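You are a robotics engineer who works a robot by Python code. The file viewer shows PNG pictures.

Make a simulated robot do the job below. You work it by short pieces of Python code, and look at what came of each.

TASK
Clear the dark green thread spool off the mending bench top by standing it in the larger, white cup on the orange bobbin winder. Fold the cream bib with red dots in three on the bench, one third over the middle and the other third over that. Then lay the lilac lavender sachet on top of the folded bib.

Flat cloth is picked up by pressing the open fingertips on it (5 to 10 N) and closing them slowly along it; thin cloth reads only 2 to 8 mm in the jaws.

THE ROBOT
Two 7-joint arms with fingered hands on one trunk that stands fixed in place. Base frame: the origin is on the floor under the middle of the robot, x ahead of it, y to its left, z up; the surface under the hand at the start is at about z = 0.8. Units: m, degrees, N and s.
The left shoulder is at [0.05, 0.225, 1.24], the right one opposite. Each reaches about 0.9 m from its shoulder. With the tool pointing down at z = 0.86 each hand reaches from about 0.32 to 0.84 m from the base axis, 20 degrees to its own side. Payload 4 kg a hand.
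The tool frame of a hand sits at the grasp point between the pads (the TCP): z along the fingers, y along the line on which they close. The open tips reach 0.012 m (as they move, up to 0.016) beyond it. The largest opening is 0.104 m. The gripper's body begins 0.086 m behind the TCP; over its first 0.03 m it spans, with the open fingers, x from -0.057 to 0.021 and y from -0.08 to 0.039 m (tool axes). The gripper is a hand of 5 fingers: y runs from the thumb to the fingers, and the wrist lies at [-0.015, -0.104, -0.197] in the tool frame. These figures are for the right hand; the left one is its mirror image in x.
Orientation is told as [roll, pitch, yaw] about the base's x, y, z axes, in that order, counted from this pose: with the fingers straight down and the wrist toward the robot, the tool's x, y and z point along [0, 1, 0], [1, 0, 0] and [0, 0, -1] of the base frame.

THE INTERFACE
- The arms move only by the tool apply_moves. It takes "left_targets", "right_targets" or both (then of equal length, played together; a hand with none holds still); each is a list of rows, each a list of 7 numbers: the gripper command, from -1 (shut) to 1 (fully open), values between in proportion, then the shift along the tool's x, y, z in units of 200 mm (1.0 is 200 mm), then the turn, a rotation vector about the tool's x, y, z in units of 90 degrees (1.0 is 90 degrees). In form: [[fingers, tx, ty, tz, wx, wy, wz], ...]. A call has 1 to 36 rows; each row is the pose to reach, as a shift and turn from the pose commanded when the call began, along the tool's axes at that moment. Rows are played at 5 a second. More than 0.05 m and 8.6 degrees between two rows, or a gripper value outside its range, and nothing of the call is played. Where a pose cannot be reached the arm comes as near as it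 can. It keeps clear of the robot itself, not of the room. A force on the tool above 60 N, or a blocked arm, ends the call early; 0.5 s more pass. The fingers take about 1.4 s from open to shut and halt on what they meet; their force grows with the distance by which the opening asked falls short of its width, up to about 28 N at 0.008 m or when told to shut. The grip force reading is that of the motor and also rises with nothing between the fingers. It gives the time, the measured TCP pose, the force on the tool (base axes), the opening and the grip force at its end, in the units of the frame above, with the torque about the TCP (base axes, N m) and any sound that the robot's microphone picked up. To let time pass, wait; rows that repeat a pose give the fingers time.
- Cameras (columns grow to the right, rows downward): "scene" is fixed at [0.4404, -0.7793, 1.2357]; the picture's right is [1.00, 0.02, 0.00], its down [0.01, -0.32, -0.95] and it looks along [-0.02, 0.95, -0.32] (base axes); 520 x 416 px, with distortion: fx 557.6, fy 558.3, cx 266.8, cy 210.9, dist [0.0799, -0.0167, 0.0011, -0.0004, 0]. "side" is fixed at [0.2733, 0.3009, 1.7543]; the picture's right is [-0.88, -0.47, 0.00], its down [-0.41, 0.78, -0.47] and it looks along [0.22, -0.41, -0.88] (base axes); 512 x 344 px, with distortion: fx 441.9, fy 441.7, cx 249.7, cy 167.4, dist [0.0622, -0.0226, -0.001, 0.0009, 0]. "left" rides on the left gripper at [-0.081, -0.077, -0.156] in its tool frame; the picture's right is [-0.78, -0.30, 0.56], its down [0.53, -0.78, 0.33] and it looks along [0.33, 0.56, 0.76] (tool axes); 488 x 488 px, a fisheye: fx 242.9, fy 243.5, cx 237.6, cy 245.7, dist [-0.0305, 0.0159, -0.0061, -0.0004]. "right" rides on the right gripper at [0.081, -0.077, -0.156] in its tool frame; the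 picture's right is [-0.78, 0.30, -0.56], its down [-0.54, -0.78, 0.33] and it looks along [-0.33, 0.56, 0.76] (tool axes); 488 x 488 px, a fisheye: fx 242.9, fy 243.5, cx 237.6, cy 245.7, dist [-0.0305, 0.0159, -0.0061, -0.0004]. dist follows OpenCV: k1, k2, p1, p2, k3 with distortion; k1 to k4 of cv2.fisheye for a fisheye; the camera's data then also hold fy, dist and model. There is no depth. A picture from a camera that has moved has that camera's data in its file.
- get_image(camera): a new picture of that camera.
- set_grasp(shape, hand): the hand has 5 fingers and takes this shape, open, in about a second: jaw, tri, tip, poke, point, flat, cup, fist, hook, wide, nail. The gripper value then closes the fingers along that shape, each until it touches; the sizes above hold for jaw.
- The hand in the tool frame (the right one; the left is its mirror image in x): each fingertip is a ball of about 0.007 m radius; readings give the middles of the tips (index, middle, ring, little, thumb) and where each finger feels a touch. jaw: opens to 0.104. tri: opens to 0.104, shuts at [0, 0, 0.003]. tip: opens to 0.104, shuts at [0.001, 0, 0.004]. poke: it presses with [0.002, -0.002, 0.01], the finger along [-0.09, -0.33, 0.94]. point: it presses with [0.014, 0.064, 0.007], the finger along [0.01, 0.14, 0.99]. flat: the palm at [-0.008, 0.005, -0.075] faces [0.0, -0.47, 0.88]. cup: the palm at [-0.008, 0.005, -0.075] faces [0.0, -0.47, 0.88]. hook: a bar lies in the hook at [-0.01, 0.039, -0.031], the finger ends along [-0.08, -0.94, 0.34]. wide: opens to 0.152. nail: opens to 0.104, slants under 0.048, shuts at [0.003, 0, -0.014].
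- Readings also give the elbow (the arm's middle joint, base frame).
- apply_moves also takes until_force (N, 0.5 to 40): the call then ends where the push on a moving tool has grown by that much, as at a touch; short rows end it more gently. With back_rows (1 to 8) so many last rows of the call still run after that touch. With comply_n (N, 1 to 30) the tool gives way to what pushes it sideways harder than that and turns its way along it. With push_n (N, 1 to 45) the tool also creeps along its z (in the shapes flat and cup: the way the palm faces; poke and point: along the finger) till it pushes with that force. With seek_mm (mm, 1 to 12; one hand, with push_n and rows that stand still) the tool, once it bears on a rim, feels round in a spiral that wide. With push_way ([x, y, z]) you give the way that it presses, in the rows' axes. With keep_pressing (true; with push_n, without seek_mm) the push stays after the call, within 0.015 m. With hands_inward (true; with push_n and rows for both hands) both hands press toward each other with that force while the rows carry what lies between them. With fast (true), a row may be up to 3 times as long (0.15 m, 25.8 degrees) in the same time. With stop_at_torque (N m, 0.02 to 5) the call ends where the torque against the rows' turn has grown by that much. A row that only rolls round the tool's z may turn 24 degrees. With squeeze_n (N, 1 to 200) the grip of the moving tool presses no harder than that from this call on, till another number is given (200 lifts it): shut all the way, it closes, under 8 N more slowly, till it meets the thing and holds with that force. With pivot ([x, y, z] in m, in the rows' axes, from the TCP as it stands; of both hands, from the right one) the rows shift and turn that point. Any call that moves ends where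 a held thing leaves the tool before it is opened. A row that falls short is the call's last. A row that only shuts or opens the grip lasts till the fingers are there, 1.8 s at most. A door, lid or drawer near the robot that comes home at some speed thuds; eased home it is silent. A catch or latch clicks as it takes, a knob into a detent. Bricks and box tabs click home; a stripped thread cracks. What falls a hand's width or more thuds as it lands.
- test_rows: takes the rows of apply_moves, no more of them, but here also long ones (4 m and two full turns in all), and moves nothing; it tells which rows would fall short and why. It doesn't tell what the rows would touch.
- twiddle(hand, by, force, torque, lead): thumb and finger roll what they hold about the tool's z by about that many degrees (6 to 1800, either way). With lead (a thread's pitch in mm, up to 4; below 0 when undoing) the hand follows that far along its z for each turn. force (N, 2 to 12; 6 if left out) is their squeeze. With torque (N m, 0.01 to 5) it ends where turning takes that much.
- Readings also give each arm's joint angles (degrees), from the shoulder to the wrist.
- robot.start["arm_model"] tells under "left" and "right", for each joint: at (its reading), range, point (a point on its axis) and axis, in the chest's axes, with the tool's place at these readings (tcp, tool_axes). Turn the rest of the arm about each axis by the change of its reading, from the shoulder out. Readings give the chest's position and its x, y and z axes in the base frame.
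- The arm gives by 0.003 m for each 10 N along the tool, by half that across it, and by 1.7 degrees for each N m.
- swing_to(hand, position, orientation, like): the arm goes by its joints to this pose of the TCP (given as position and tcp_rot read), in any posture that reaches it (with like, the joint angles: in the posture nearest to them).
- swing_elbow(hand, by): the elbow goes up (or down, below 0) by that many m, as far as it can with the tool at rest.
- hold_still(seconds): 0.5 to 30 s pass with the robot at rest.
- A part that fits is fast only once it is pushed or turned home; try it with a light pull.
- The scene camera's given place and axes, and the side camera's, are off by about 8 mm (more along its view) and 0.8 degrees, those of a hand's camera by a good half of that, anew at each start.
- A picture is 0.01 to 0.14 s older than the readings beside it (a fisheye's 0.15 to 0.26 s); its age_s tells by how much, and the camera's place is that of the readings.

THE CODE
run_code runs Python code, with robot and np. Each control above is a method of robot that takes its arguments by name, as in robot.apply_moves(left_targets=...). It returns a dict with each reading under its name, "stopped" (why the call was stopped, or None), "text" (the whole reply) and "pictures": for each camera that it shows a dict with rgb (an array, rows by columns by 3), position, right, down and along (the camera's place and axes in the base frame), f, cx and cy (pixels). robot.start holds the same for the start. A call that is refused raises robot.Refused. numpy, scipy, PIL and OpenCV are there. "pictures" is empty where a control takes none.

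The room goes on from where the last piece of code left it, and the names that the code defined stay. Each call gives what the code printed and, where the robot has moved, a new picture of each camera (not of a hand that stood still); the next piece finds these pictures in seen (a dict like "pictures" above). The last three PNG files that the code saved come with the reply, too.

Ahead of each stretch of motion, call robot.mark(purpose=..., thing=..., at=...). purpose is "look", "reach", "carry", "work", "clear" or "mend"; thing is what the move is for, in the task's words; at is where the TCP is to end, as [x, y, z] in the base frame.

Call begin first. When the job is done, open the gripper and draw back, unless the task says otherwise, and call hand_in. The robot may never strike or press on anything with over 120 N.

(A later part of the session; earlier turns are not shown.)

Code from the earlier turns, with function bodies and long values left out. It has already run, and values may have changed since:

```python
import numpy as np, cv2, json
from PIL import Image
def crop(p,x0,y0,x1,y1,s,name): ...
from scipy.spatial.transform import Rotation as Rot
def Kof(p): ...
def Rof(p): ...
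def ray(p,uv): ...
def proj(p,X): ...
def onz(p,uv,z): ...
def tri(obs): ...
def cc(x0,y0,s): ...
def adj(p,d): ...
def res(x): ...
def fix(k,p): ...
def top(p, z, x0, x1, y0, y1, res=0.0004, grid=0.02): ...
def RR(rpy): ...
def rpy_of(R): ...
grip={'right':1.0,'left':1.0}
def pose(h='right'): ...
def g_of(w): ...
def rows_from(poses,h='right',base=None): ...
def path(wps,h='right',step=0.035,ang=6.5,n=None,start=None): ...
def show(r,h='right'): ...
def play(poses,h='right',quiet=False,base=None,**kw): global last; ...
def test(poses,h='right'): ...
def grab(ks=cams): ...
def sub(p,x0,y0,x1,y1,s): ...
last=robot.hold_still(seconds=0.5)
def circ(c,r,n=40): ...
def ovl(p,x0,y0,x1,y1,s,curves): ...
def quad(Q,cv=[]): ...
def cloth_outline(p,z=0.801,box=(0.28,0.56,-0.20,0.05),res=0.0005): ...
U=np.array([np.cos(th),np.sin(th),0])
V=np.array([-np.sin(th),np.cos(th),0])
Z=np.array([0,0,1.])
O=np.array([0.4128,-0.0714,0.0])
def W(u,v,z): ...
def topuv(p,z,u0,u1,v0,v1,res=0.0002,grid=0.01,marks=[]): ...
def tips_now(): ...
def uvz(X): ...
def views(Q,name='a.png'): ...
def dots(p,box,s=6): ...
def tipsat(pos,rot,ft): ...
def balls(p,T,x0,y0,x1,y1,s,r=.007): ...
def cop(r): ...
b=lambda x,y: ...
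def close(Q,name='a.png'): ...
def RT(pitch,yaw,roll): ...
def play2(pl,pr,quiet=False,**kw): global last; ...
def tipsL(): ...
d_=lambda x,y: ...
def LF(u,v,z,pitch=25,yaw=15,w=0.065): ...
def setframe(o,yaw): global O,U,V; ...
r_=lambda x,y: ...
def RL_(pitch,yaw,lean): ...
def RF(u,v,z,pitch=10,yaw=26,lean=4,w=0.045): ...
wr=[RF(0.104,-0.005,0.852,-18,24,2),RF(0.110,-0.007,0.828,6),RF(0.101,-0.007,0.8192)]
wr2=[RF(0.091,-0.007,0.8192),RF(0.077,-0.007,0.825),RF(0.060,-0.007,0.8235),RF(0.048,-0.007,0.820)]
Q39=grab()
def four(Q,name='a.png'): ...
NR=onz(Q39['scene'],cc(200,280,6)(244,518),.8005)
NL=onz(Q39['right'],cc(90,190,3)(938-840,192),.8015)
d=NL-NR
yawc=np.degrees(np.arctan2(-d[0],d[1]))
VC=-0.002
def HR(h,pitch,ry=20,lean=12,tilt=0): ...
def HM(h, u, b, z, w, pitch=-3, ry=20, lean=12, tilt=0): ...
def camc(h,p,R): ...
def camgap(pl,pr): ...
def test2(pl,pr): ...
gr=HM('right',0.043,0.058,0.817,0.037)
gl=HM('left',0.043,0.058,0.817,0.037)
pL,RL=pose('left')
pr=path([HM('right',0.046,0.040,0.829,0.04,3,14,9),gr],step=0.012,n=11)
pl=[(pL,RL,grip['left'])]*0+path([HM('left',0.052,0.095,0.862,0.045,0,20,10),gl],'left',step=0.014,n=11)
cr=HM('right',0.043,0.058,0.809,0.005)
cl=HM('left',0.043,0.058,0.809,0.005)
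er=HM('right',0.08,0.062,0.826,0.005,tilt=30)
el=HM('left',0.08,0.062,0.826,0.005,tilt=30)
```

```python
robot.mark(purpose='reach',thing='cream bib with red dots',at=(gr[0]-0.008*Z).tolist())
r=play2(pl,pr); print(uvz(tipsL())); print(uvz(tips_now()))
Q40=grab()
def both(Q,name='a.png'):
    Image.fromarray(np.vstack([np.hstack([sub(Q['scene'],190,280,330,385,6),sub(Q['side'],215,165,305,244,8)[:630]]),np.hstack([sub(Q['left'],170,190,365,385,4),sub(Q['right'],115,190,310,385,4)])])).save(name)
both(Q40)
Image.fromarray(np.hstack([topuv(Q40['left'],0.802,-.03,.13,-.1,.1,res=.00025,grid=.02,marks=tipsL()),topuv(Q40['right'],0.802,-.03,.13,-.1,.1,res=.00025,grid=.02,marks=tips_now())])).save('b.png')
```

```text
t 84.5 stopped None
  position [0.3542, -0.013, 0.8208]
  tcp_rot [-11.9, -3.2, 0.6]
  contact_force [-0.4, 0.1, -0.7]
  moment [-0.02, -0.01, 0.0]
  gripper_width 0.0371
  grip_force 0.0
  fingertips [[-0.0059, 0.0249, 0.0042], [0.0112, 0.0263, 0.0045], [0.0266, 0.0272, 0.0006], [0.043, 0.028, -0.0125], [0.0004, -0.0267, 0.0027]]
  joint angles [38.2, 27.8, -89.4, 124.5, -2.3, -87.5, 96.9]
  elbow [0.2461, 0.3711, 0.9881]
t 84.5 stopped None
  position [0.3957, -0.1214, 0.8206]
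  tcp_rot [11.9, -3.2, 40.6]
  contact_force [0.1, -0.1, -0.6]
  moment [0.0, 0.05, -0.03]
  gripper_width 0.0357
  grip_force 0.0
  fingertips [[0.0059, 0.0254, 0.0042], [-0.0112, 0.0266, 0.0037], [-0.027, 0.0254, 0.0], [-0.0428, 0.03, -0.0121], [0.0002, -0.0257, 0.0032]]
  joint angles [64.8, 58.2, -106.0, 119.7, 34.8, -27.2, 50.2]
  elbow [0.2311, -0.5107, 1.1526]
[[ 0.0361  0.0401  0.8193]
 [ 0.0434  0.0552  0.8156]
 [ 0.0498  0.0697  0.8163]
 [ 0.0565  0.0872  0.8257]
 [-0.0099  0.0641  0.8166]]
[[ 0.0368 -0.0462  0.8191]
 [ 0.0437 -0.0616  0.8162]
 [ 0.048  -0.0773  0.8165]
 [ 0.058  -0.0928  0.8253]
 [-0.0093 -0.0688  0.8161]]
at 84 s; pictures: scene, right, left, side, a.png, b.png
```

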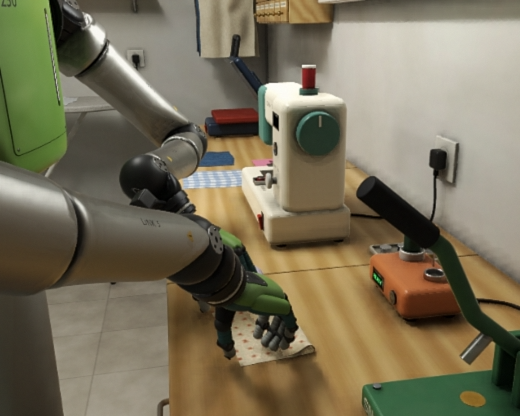

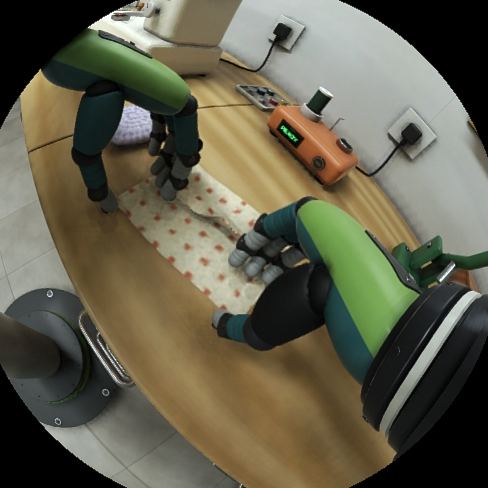

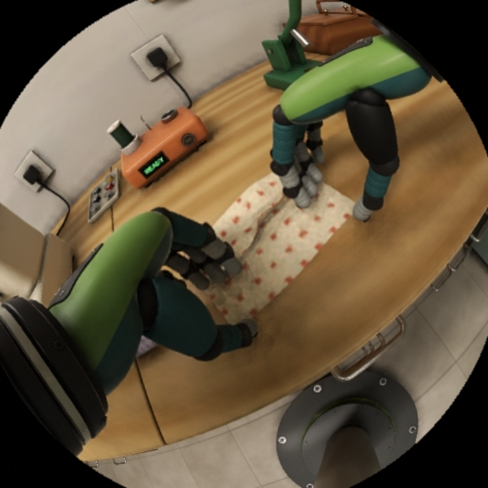

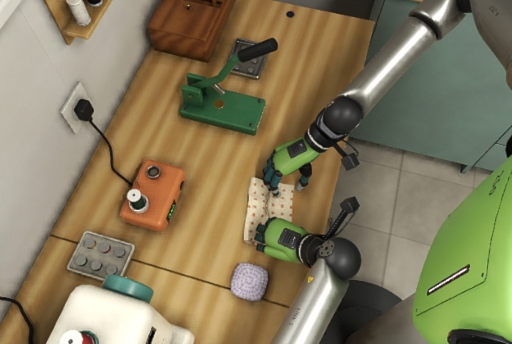

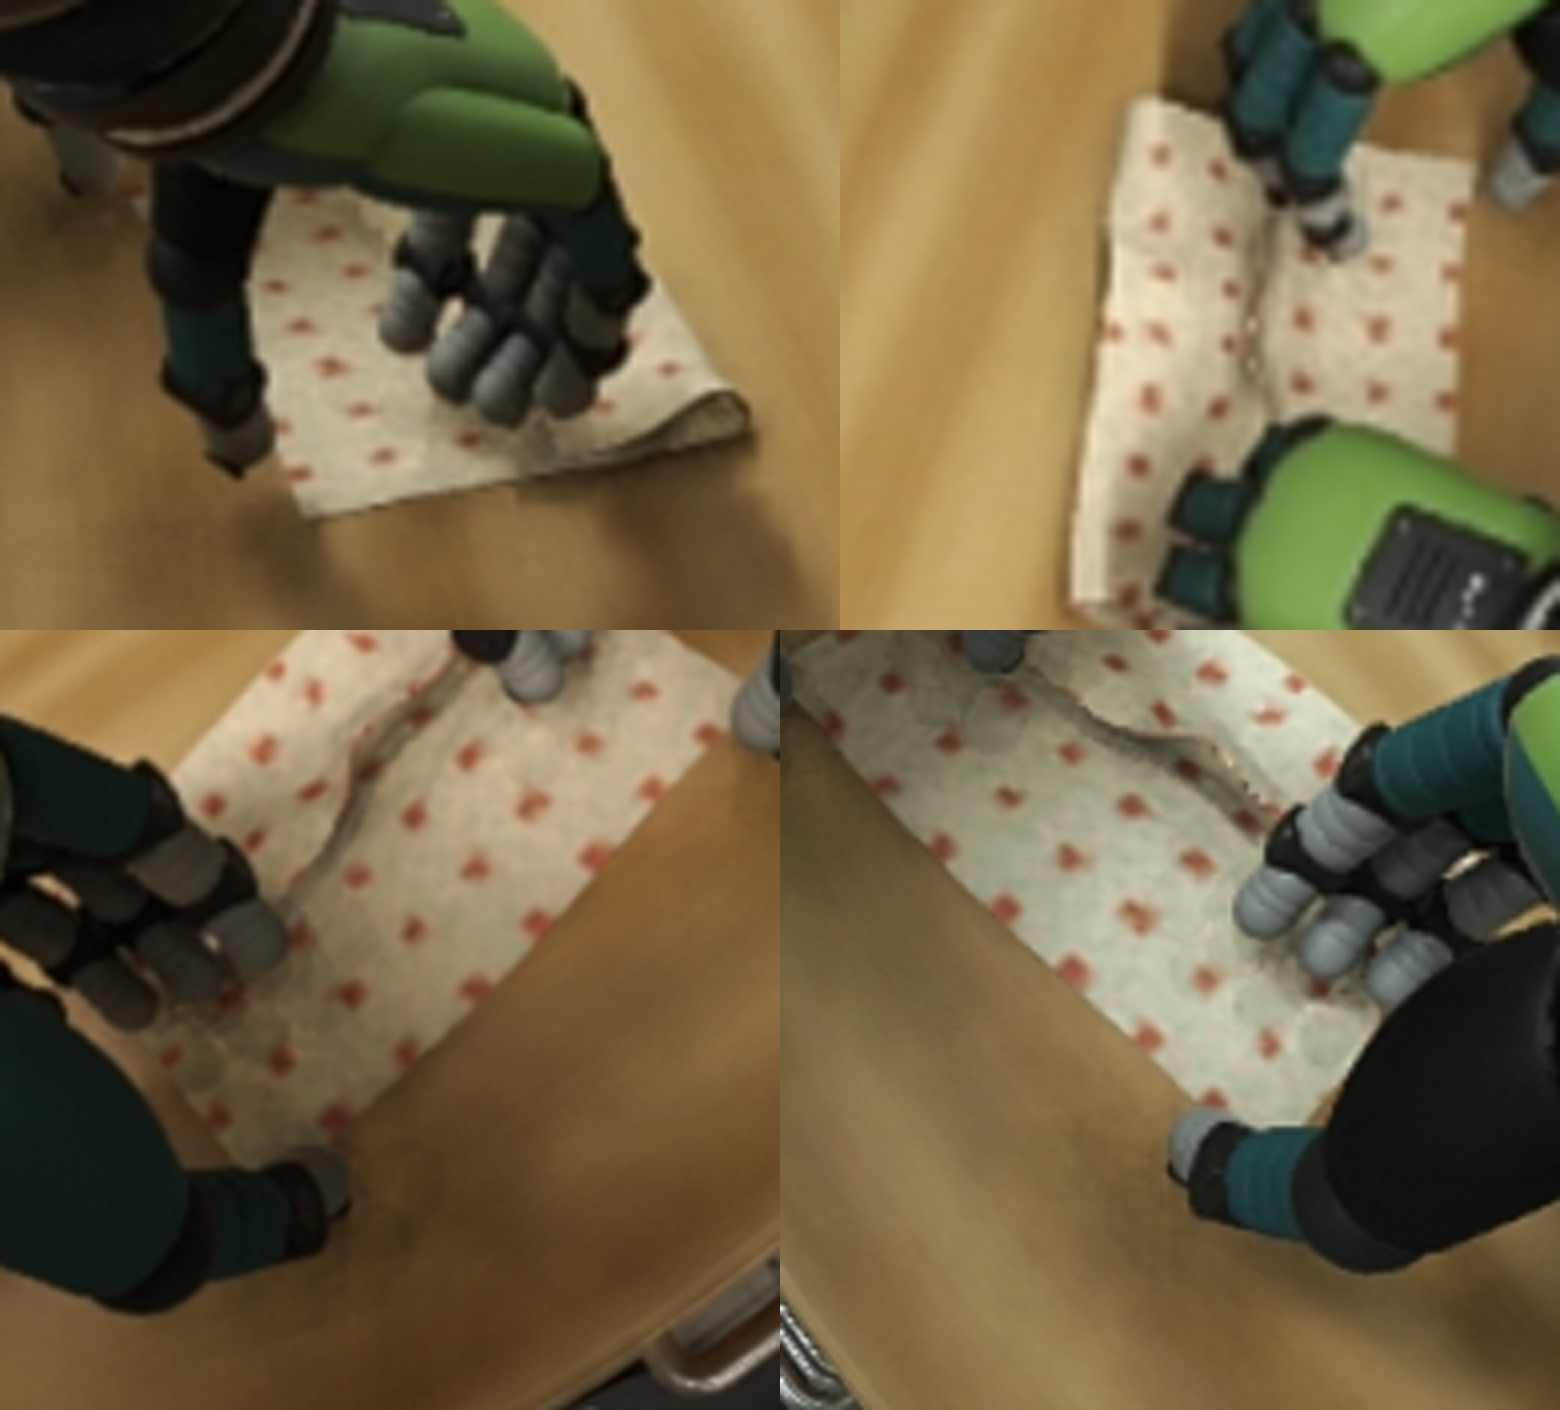

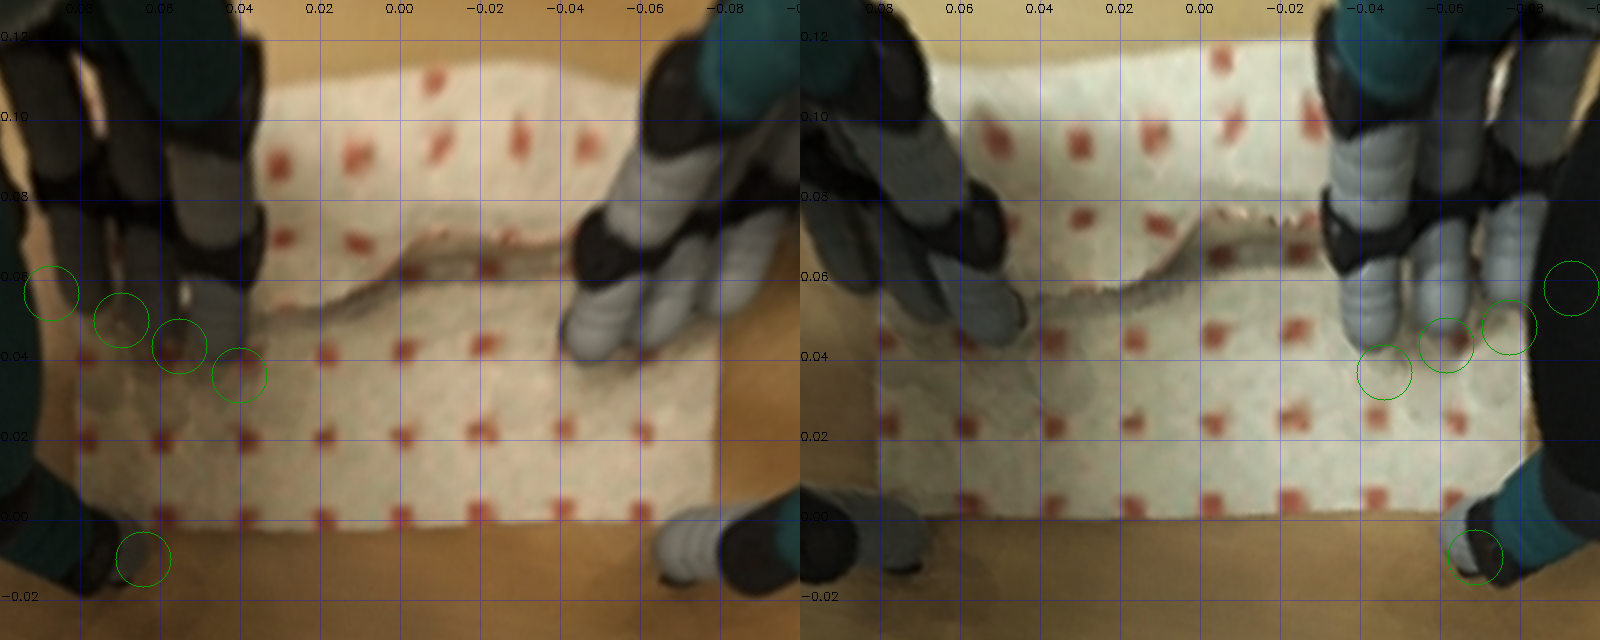

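```python
pL,RL=pose('left'); p,R=pose()
robot.mark(purpose='reach',thing='cream bib with red dots',at=(p-0.007*Z).tolist())
dz=(.002,.004,.005,.005,.005,.005)
r=play2([(pL-d*Z,RL,grip['left']) for d in dz],[(p-d*Z,R,grip['right']) for d in dz],push_n=4,push_way=None) if False else play2([(pL-d*Z,RL,grip['left']) for d in dz],[(p-d*Z,R,grip['right']) for d in dz],push_n=4)
def cop(r,h='right'):
    F=np.array(r[h+'_contact_force']);M=np.array(r[h+'_moment']); rz=-0.013
    rx=(rz*F[0]-M[1])/F[2]; ry=(M[0]+rz*F[1])/F[2]; x=np.array([rx,ry,0]); print(h,'cop tool x,y',(x@pose(h)[1])[:2].round(4),'F',F)
cop(r,'left');cop(r); print(uvz(tipsL())); print(uvz(tips_now())); print(r['text'])
Q41=grab(); both(Q41)
```

```text
t 86.2 stopped None
  position [0.3534, -0.014, 0.8138]
  tcp_rot [-11.9, -3.0, 0.6]
  contact_force [-0.7, 0.6, 2.8]
  moment [0.01, 0.06, -0.01]
  gripper_width 0.0375
  grip_force 0.1
  fingertips [[-0.0059, 0.0249, 0.0042], [0.0112, 0.0263, 0.0045], [0.0266, 0.0272, 0.0006], [0.043, 0.028, -0.0125], [-0.0004, -0.0257, 0.0028]]
  joint angles [37.6, 27.8, -89.5, 123.2, -2.8, -86.4, 97.0]
  elbow [0.2451, 0.3721, 0.9861]
  left_touch [None, None, None, None, [0.0064, -0.0279, 0.011]]
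  right_touch [None, None, None, None, [-0.0062, -0.0291, 0.0109]]
t 86.2 stopped None
  position [0.3943, -0.1192, 0.8145]
  tcp_rot [11.8, -2.9, 40.8]
  contact_force [1.3, -0.1, 3.9]
  moment [0.02, -0.04, 0.03]
  gripper_width 0.0373
  grip_force 0.0
  fingertips [[0.0059, 0.0254, 0.0042], [-0.0111, 0.0251, 0.0036], [-0.027, 0.0254, 0.0], [-0.0428, 0.03, -0.0121], [-0.0003, -0.0271, 0.0028]]
  joint angles [63.6, 57.5, -105.6, 118.8, 33.7, -27.2, 50.6]
  elbow [0.2325, -0.5101, 1.1418]
  left_touch [None, None, None, None, [0.0064, -0.0279, 0.011]]
  right_touch [None, None, None, None, [-0.0062, -0.0291, 0.0109]]
left cop tool x,y [ 0.0008 -0.0181] F [-0.7  0.6  2.8]
right cop tool x,y [0.0002 0.008 ] F [ 1.3 -0.1  3.9]
[[ 0.035   0.0394  0.8122]
 [ 0.0423  0.0545  0.8085]
 [ 0.0486  0.0691  0.8092]
 [ 0.0554  0.0866  0.8186]
 [-0.0104  0.0623  0.8098]]
[[ 0.0362 -0.0436  0.8129]
 [ 0.0417 -0.0594  0.81  ]
 [ 0.0476 -0.0747  0.8103]
 [ 0.0576 -0.0901  0.8191]
 [-0.011  -0.0674  0.8103]]
time_s: 86.2
left_position: [0.3534, -0.014, 0.8138]
left_tcp_rot: [-11.9, -3.0, 0.6]
left_contact_force: [-0.7, 0.6, 2.8]
left_mean force: [-0.39, 1.04, 4.56]
left_moment: [0.01, 0.06, -0.01]
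left_gripper_width: 0.0375
left_grip_force: 0.1
left_shape: jaw
left_fingertips: [[-0.0059, 0.0249, 0.0042], [0.0112, 0.0263, 0.0045], [0.0266, 0.0272, 0.0006], [0.043, 0.028, -0.0125], [-0.0004, -0.0257, 0.0028]]
left_touch: [-, -, -, -, [0.0064, -0.0279, 0.011]]
left_joint angles: [37.6, 27.8, -89.5, 123.2, -2.8, -86.4, 97.0]
left_elbow: [0.2451, 0.3721, 0.9861]
right_position: [0.3943, -0.1192, 0.8145]
right_tcp_rot: [11.8, -2.9, 40.8]
right_contact_force: [1.3, -0.1, 3.9]
right_mean force: [-0.41, -0.87, 5.2]
right_moment: [0.02, -0.04, 0.03]
right_gripper_width: 0.0373
right_grip_force: 0.0
right_shape: jaw
right_fingertips: [[0.0059, 0.0254, 0.0042], [-0.0111, 0.0251, 0.0036], [-0.027, 0.0254, 0.0], [-0.0428, 0.03, -0.0121], [-0.0003, -0.0271, 0.0028]]
right_touch: [-, -, -, -, [-0.0062, -0.0291, 0.0109]]
right_joint angles: [63.6, 57.5, -105.6, 118.8, 33.7, -27.2, 50.6]
right_elbow: [0.2325, -0.5101, 1.1418]
left joints allow a turn about the tool's z of: [250.0, -60.0]
right joints allow a turn about the tool's z of: [140.0, -30.0]
chest position: [-0.0008, 0.0002, 1.2392]
chest axes: [[1.0, 0.0, 0.0002], [0.0, 1.0, -0.0001], [-0.0002, 0.0001, 1.0]]
at 86 s; pictures: scene, right, left, side, a.png
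```

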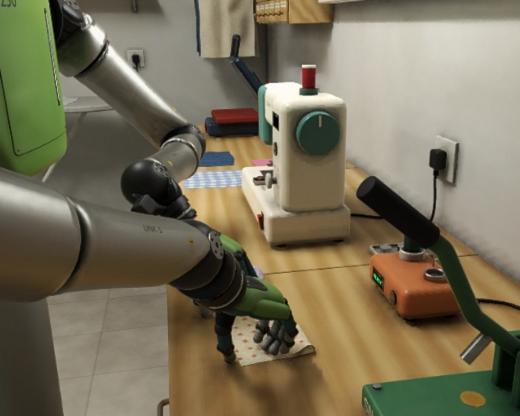

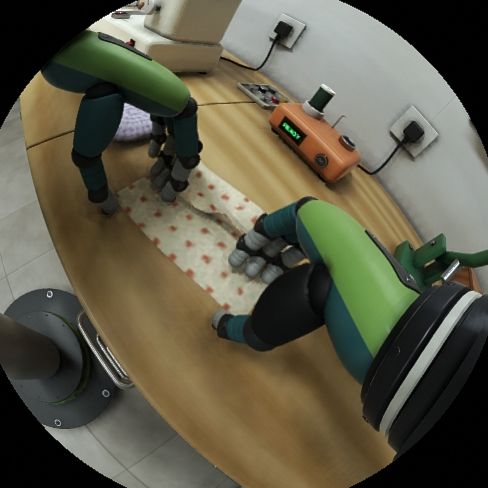

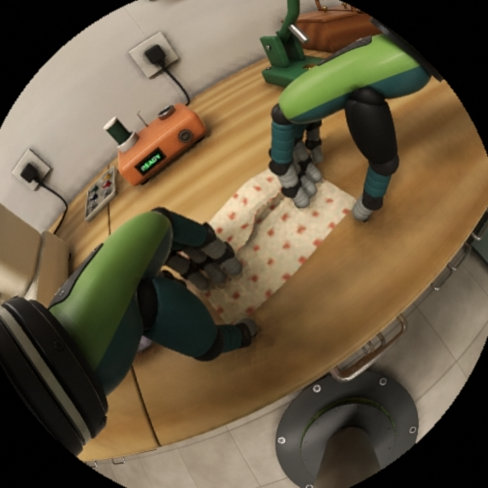

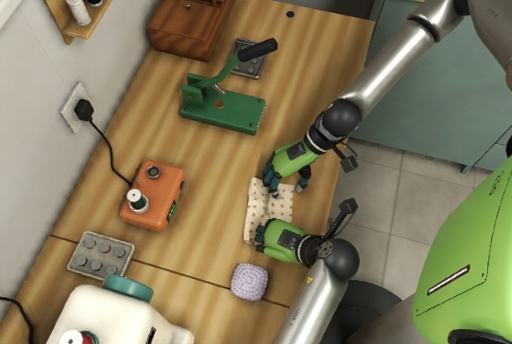

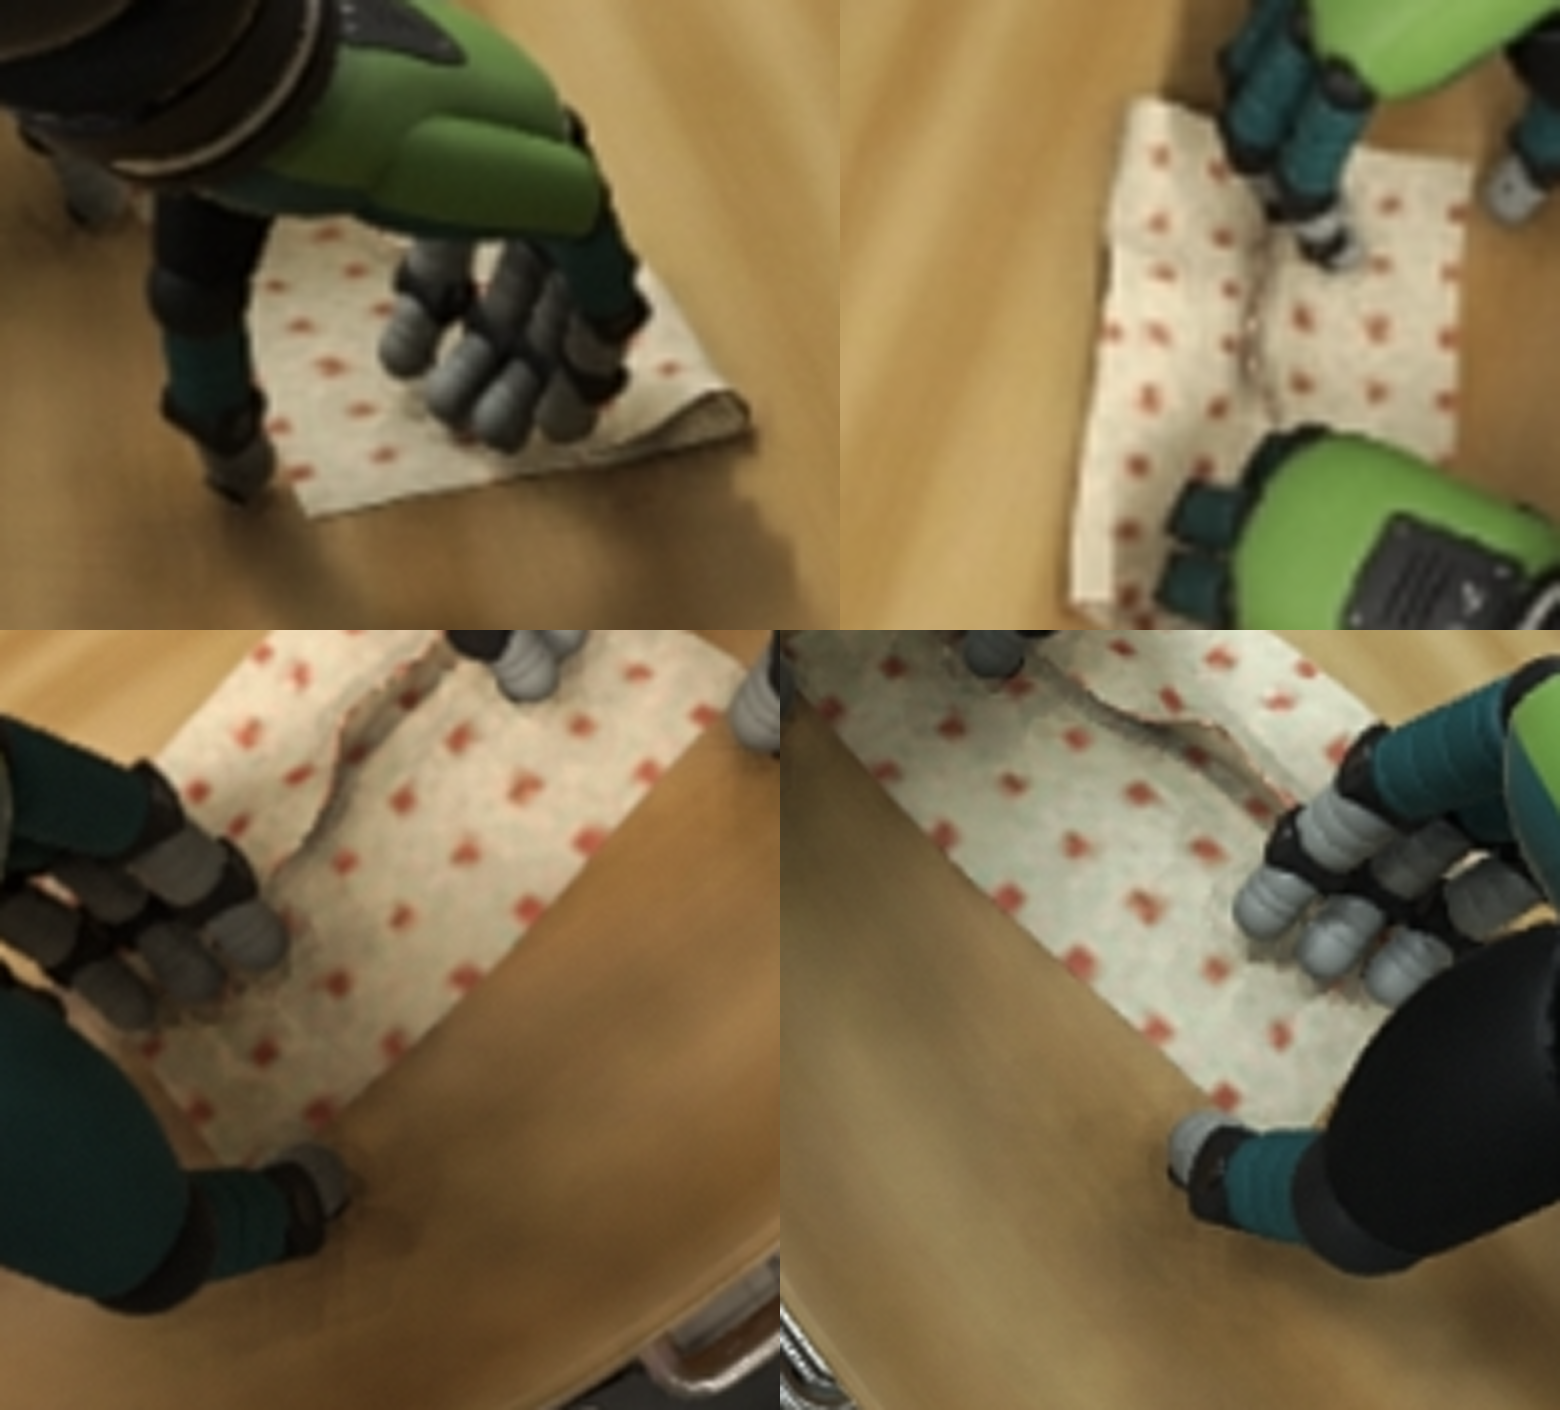

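```python
def closing(h,ws,w0,dp=0.0):
    p,R=pose(h); y=R[:,1].copy(); y[2]=0; y/=np.linalg.norm(y)
    R2=Rot.from_rotvec(np.cross(Z,y)*np.radians(dp)).as_matrix()@R
    return [(p+y*(w0-w)/2,R2,g_of(w)) for w in ws]
ws=(0.037,0.033,0.029,0.025,0.021,0.017)
pl=closing('left',ws,0.037,0.7); pr=closing('right',ws,0.037)
robot.mark(purpose='work',thing='cream bib with red dots',at=pr[-1][0].tolist())
r=play2(pl,pr,push_n=4,squeeze_n=7)
cop(r,'left');cop(r); print(uvz(tipsL())); print(uvz(tips_now()))
Q42=grab(); both(Q42)
```

```text
t 87.9 stopped None
  position [0.3646, -0.0124, 0.8131]
  tcp_rot [-11.8, -2.7, 0.5]
  contact_force [0.6, -1.4, 3.9]
  moment [0.08, -0.06, -0.02]
  gripper_width 0.0213
  grip_force 6.7
  fingertips [[-0.0056, 0.0123, 0.0018], [0.0105, 0.0182, 0.0033], [0.0276, 0.014, 0.0], [0.0429, 0.0155, -0.0121], [-0.0007, -0.0107, 0.0007]]
  joint angles [38.2, 27.8, -88.5, 122.0, -1.2, -85.2, 96.2]
  elbow [0.2493, 0.3711, 0.9943]
  left_touch [None, None, [0.0309, 0.012, 0.0073], None, None]
  right_touch [None, None, [-0.0316, 0.0109, 0.0086], None, None]
t 87.9 stopped None
  position [0.4024, -0.1133, 0.8132]
  tcp_rot [11.8, -3.2, 40.8]
  contact_force [-0.6, 0.4, 3.6]
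  moment [-0.04, -0.12, 0.01]
  gripper_width 0.0237
  grip_force 7.0
  fingertips [[0.0054, 0.0129, 0.0023], [-0.0102, 0.0183, 0.0019], [-0.0272, 0.013, -0.0004], [-0.0426, 0.0153, -0.0123], [0.0014, -0.0114, 0.0]]
  joint angles [63.6, 56.0, -105.1, 117.6, 34.0, -27.5, 50.7]
  elbow [0.2356, -0.5023, 1.1411]
  left_touch [None, None, [0.0309, 0.012, 0.0073], None, None]
  right_touch [None, None, [-0.0316, 0.0109, 0.0086], None, None]
left cop tool x,y [0.0247 0.0136] F [ 0.6 -1.4  3.9]
right cop tool x,y [-0.0322  0.0186] F [-0.6  0.4  3.6]
[[0.0344 0.0421 0.8131]
 [0.0455 0.0544 0.8086]
 [0.0477 0.0722 0.8081]
 [0.0548 0.0882 0.8169]
 [0.0146 0.0548 0.8121]]
[[ 0.0343 -0.0461  0.8128]
 [ 0.0448 -0.0586  0.8103]
 [ 0.0457 -0.0765  0.8088]
 [ 0.0533 -0.0924  0.8174]
 [ 0.0129 -0.0585  0.8128]]
at 88 s; pictures: scene, right, left, side, a.png
```

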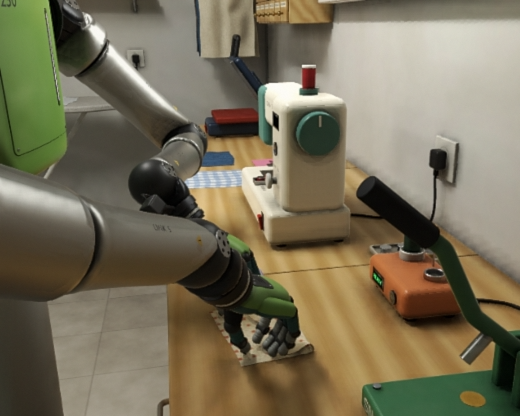

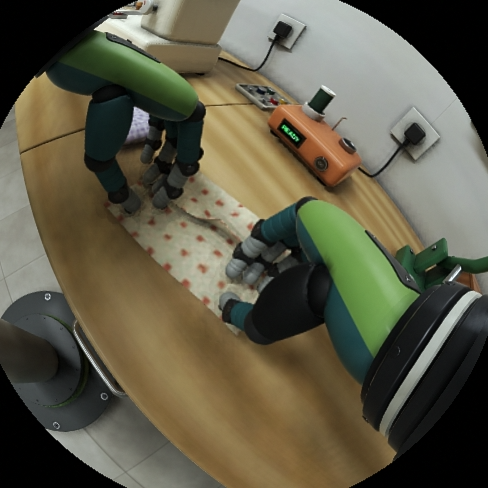

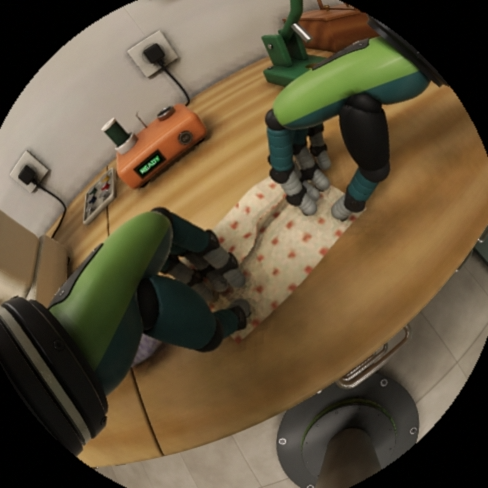

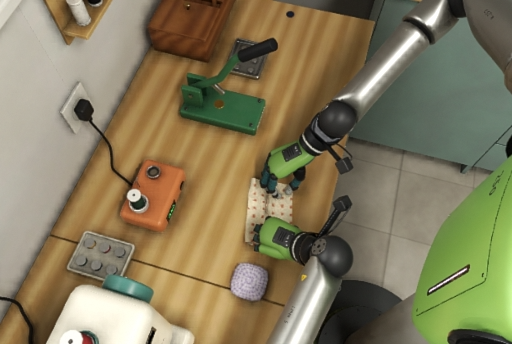

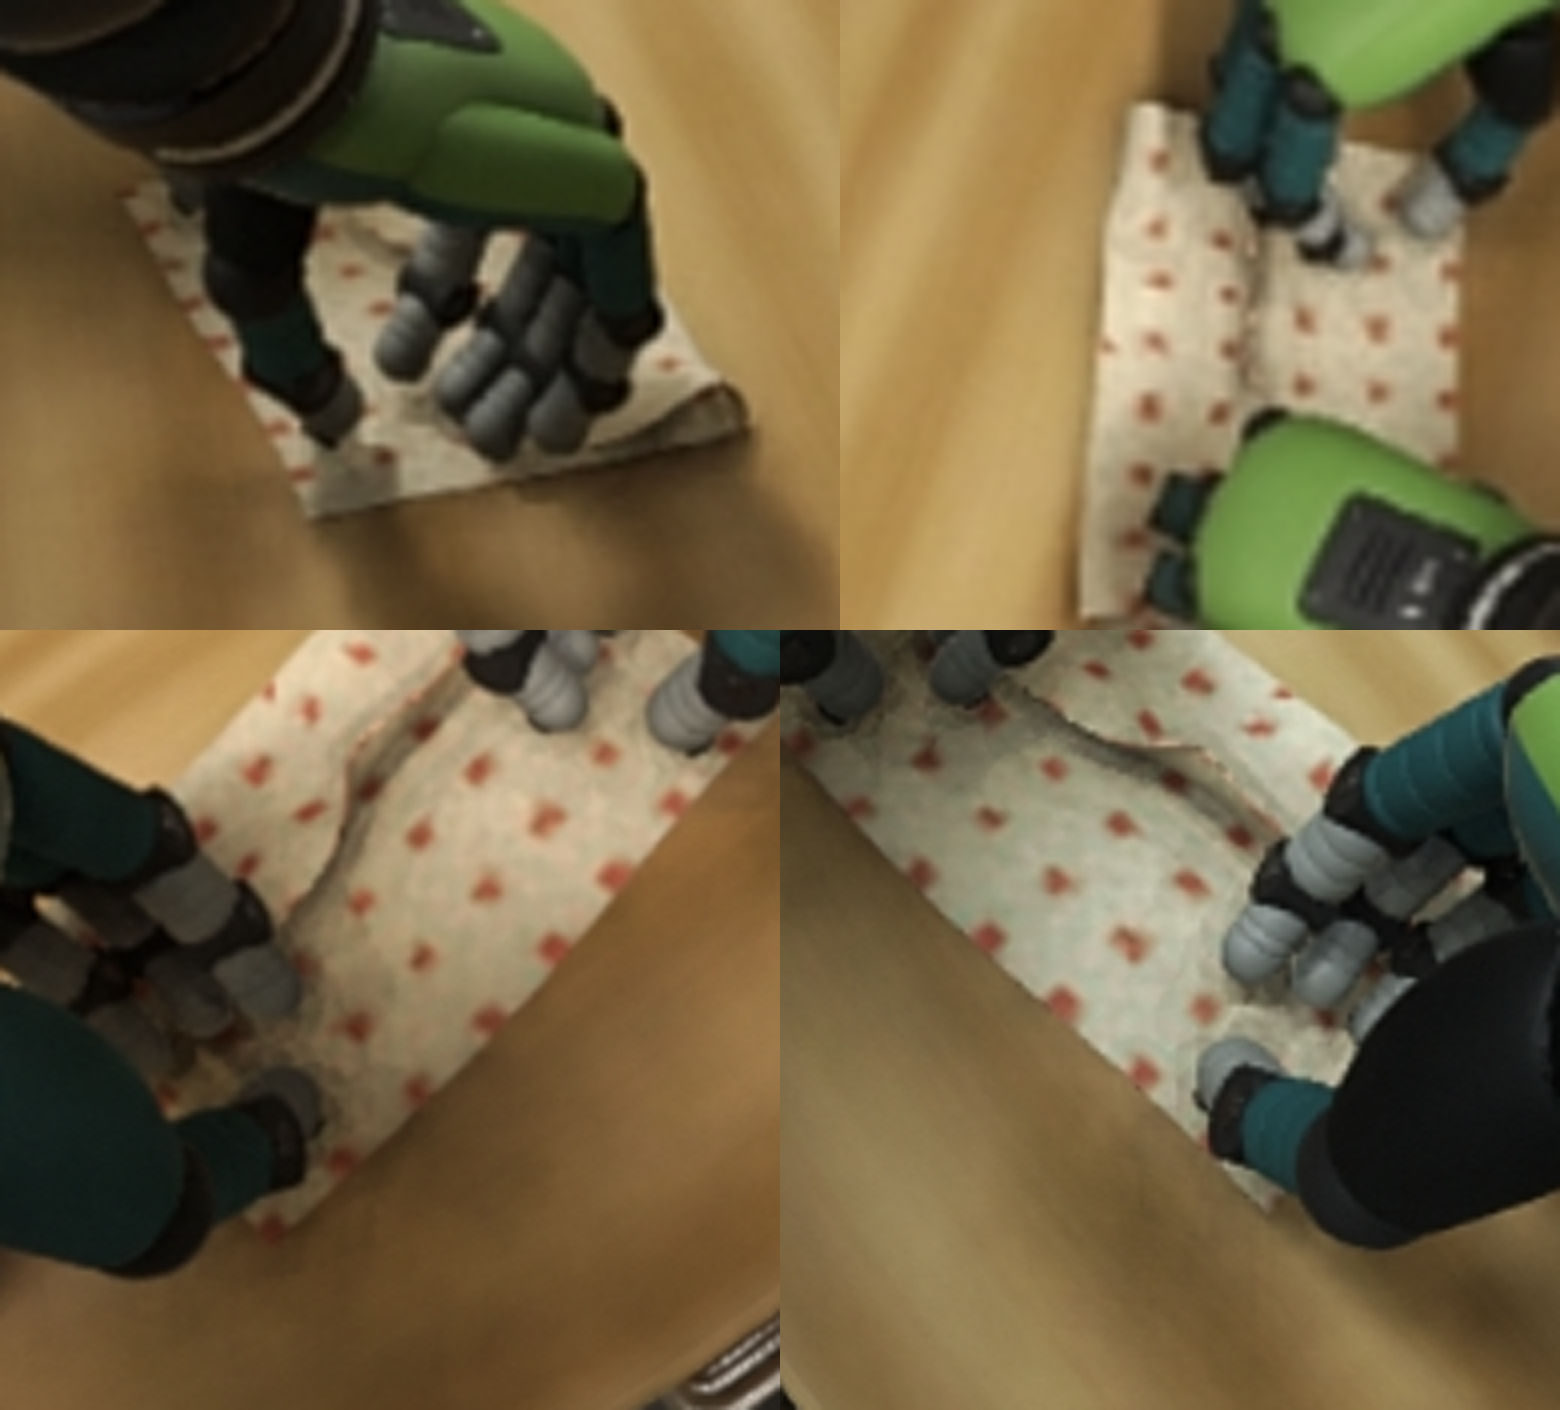

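```python
def HC(h,u,b,z,w,pitch=-0.3,ry=36,lean=0,tilt=0):
    # pose with the finger line (tool x=0) at (u,b,z)
    s=1 if h=='right' else -1; R=HR(h,pitch,ry,lean,tilt)
    return (W(u,VC-s*b,z)-R@np.array([0,w/2+0.0075,0.004]),R,g_of(w))
VC=-0.001
w0=0.031
gr=HC('right',0.041,0.045,0.8145,w0); gl=HC('left',0.041,0.045,0.8145,w0)
def reset(h,g):
    p,R=pose(h); mid=HC(h,0.041,0.046,0.819,w0,-1.5,28,6)
    return [(p+0.005*Z,R,grip[h])]+path([mid,g],h,n=7,start=(p+0.005*Z,R,grip[h]))
pl=reset('left',gl); pr=reset('right',gr)
cr=HC('right',0.046,0.045,0.8085,0.003); cl=HC('left',0.046,0.045,0.8085,0.003)
print(camgap(pl+[cl],pr+[cr])); test2(pl+[cl],pr+[cr])
er=HC('right',0.078,0.056,0.826,0.003,tilt=25); el=HC('left',0.078,0.056,0.826,0.003,tilt=25); test2([gl,cl,el],[gr,cr,er])
```

```text
[0.079 0.079 0.079 0.079 0.078 0.078 0.078 0.079 0.062]
every row is in reach
left fingertips at the last pose, as now bent (base frame): [[0.387, -0.02, 0.808], [0.397, -0.006, 0.808], [0.397, 0.011, 0.811], [0.403, 0.026, 0.823], [0.369, -0.01, 0.81]]
right fingertips at the last pose, as now bent (base frame): [[0.415, -0.09, 0.809], [0.432, -0.096, 0.808], [0.444, -0.108, 0.811], [0.458, -0.114, 0.823], [0.407, -0.113, 0.811]]
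every row is in reach
left fingertips at the last pose, as now bent (base frame): [[0.414, 0.002, 0.826], [0.422, 0.016, 0.82], [0.423, 0.033, 0.82], [0.432, 0.05, 0.827], [0.397, 0.012, 0.834]]
right fingertips at the last pose, as now bent (base frame): [[0.45, -0.088, 0.826], [0.465, -0.095, 0.82], [0.478, -0.107, 0.82], [0.496, -0.111, 0.826], [0.444, -0.11, 0.835]]
at 88 s; pictures: scene, side
```

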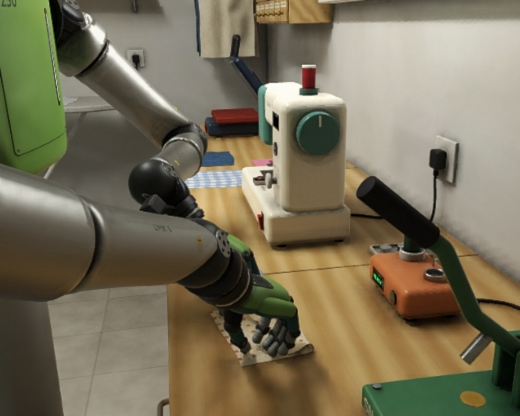

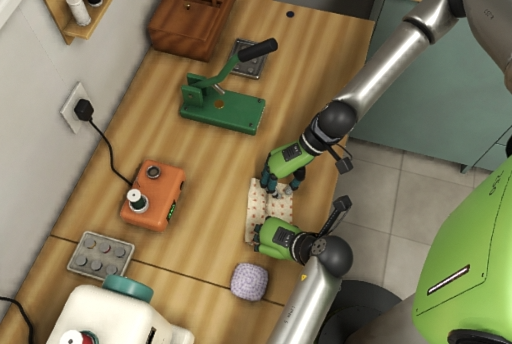

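```python
import inspect
print(len(pl),len(pr))
for a,b in zip(pl,pr):
    print(np.round(a[0],4),np.round(rpy_of(a[1]),1),round(a[2],3),'|',np.round(b[0],4),np.round(rpy_of(b[1]),1),round(b[2],3))
print(O,U,V,yawc,VC)
```

```text
8 8
[ 0.3646 -0.0124  0.8181] [-11.8  -2.7   0.5] -0.673 | [ 0.4024 -0.1133  0.8182] [11.8 -3.2 40.8] -0.673
[ 0.3632 -0.0119  0.8193] [-10.8  -2.5  -0.7] -0.608 | [ 0.4018 -0.114   0.8194] [10.9 -2.9 42.1] -0.609
[ 0.3608 -0.011   0.8213] [-8.8 -2.1 -3.3] -0.487 | [ 0.4007 -0.1154  0.8213] [ 9.  -2.3 44.8] -0.491
[ 0.3594 -0.0101  0.8223] [-6.8 -1.7 -6. ] -0.412 | [ 0.4002 -0.1164  0.8223] [ 7.  -1.7 47.6] -0.415
[ 0.3592 -0.0094  0.8222] [-4.8 -1.3 -8.6] -0.404 | [ 0.4002 -0.1168  0.8223] [ 5.  -1.3 50.3] -0.404
[ 0.3594 -0.0087  0.8213] [ -2.8  -0.9 -11.2] -0.404 | [ 0.4006 -0.1171  0.8213] [ 3.  -0.8 53.1] -0.404
[ 0.3598 -0.0082  0.8196] [ -0.9  -0.5 -13.8] -0.404 | [ 0.4015 -0.1173  0.8196] [ 1.  -0.5 55.7] -0.404
[ 0.3602 -0.008   0.8184] [  0.   -0.3 -15.1] -0.404 | [ 0.4021 -0.1173  0.8184] [ 0.  -0.3 56.9] -0.404
[ 0.3599 -0.0697  0.    ] [0.9339 0.3575 0.    ] [-0.3575  0.9339  0.    ] 20.94459860682973 -0.001
at 88 s; pictures: none, as the robot has not moved
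```

```python
Q=grab(['scene','side','left','right']); both(Q)
Image.fromarray(np.hstack([topuv(Q['side'],0.803,-0.03,0.14,-0.11,0.11,0.00025),topuv(Q['scene'],0.803,-0.03,0.14,-0.11,0.11,0.00025)])).save('b.png')
Image.fromarray(np.hstack([Q['left']['rgb'],Q['right']['rgb']])).resize((1952,976),Image.LANCZOS).save('c.png')
print(robot.start.keys()); print(last['text'])
```

```text
dict_keys(['stopped', 'text', 'time_s', 'left_position', 'left_tcp_rot', 'left_contact_force', 'left_moment', 'left_gripper_width', 'left_grip_force', 'left_shape', 'left_fingertips', 'left_joint angles', 'left_elbow', 'right_position', 'right_tcp_rot', 'right_contact_force', 'right_moment', 'right_gripper_width', 'right_grip_force', 'right_shape', 'right_fingertips', 'right_joint angles', 'right_elbow', 'chest position', 'chest axes', 'pictures', 'arm_model'])
time_s: 87.9
left_position: [0.3646, -0.0124, 0.8131]
left_tcp_rot: [-11.8, -2.7, 0.5]
left_contact_force: [0.6, -1.4, 3.9]
left_moment: [0.08, -0.06, -0.02]
left_gripper_width: 0.0213
left_grip_force: 6.7
left_shape: jaw
left_fingertips: [[-0.0056, 0.0123, 0.0018], [0.0105, 0.0182, 0.0033], [0.0276, 0.014, 0.0], [0.0429, 0.0155, -0.0121], [-0.0007, -0.0107, 0.0007]]
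left_touch: [-, -, [0.0309, 0.012, 0.0073], -, -]
left_joint angles: [38.2, 27.8, -88.5, 122.0, -1.2, -85.2, 96.2]
left_elbow: [0.2493, 0.3711, 0.9943]
right_position: [0.4024, -0.1133, 0.8132]
right_tcp_rot: [11.8, -3.2, 40.8]
right_contact_force: [-0.6, 0.4, 3.6]
right_moment: [-0.04, -0.12, 0.01]
right_gripper_width: 0.0237
right_grip_force: 7.0
right_shape: jaw
right_fingertips: [[0.0054, 0.0129, 0.0023], [-0.0102, 0.0183, 0.0019], [-0.0272, 0.013, -0.0004], [-0.0426, 0.0153, -0.0123], [0.0014, -0.0114, 0.0]]
right_touch: [-, -, [-0.0316, 0.0109, 0.0086], -, -]
right_joint angles: [63.6, 56.0, -105.1, 117.6, 34.0, -27.5, 50.7]
right_elbow: [0.2356, -0.5023, 1.1411]
left joints allow a turn about the tool's z of: [260.0, -40.0]
right joints allow a turn about the tool's z of: [140.0, -30.0]
chest position: [-0.0007, 0.0001, 1.2392]
chest axes: [[1.0, 0.0, 0.0002], [0.0, 1.0, 0.0], [-0.0002, 0.0, 1.0]]
at 88 s; pictures: a.png, b.png, c.png
```

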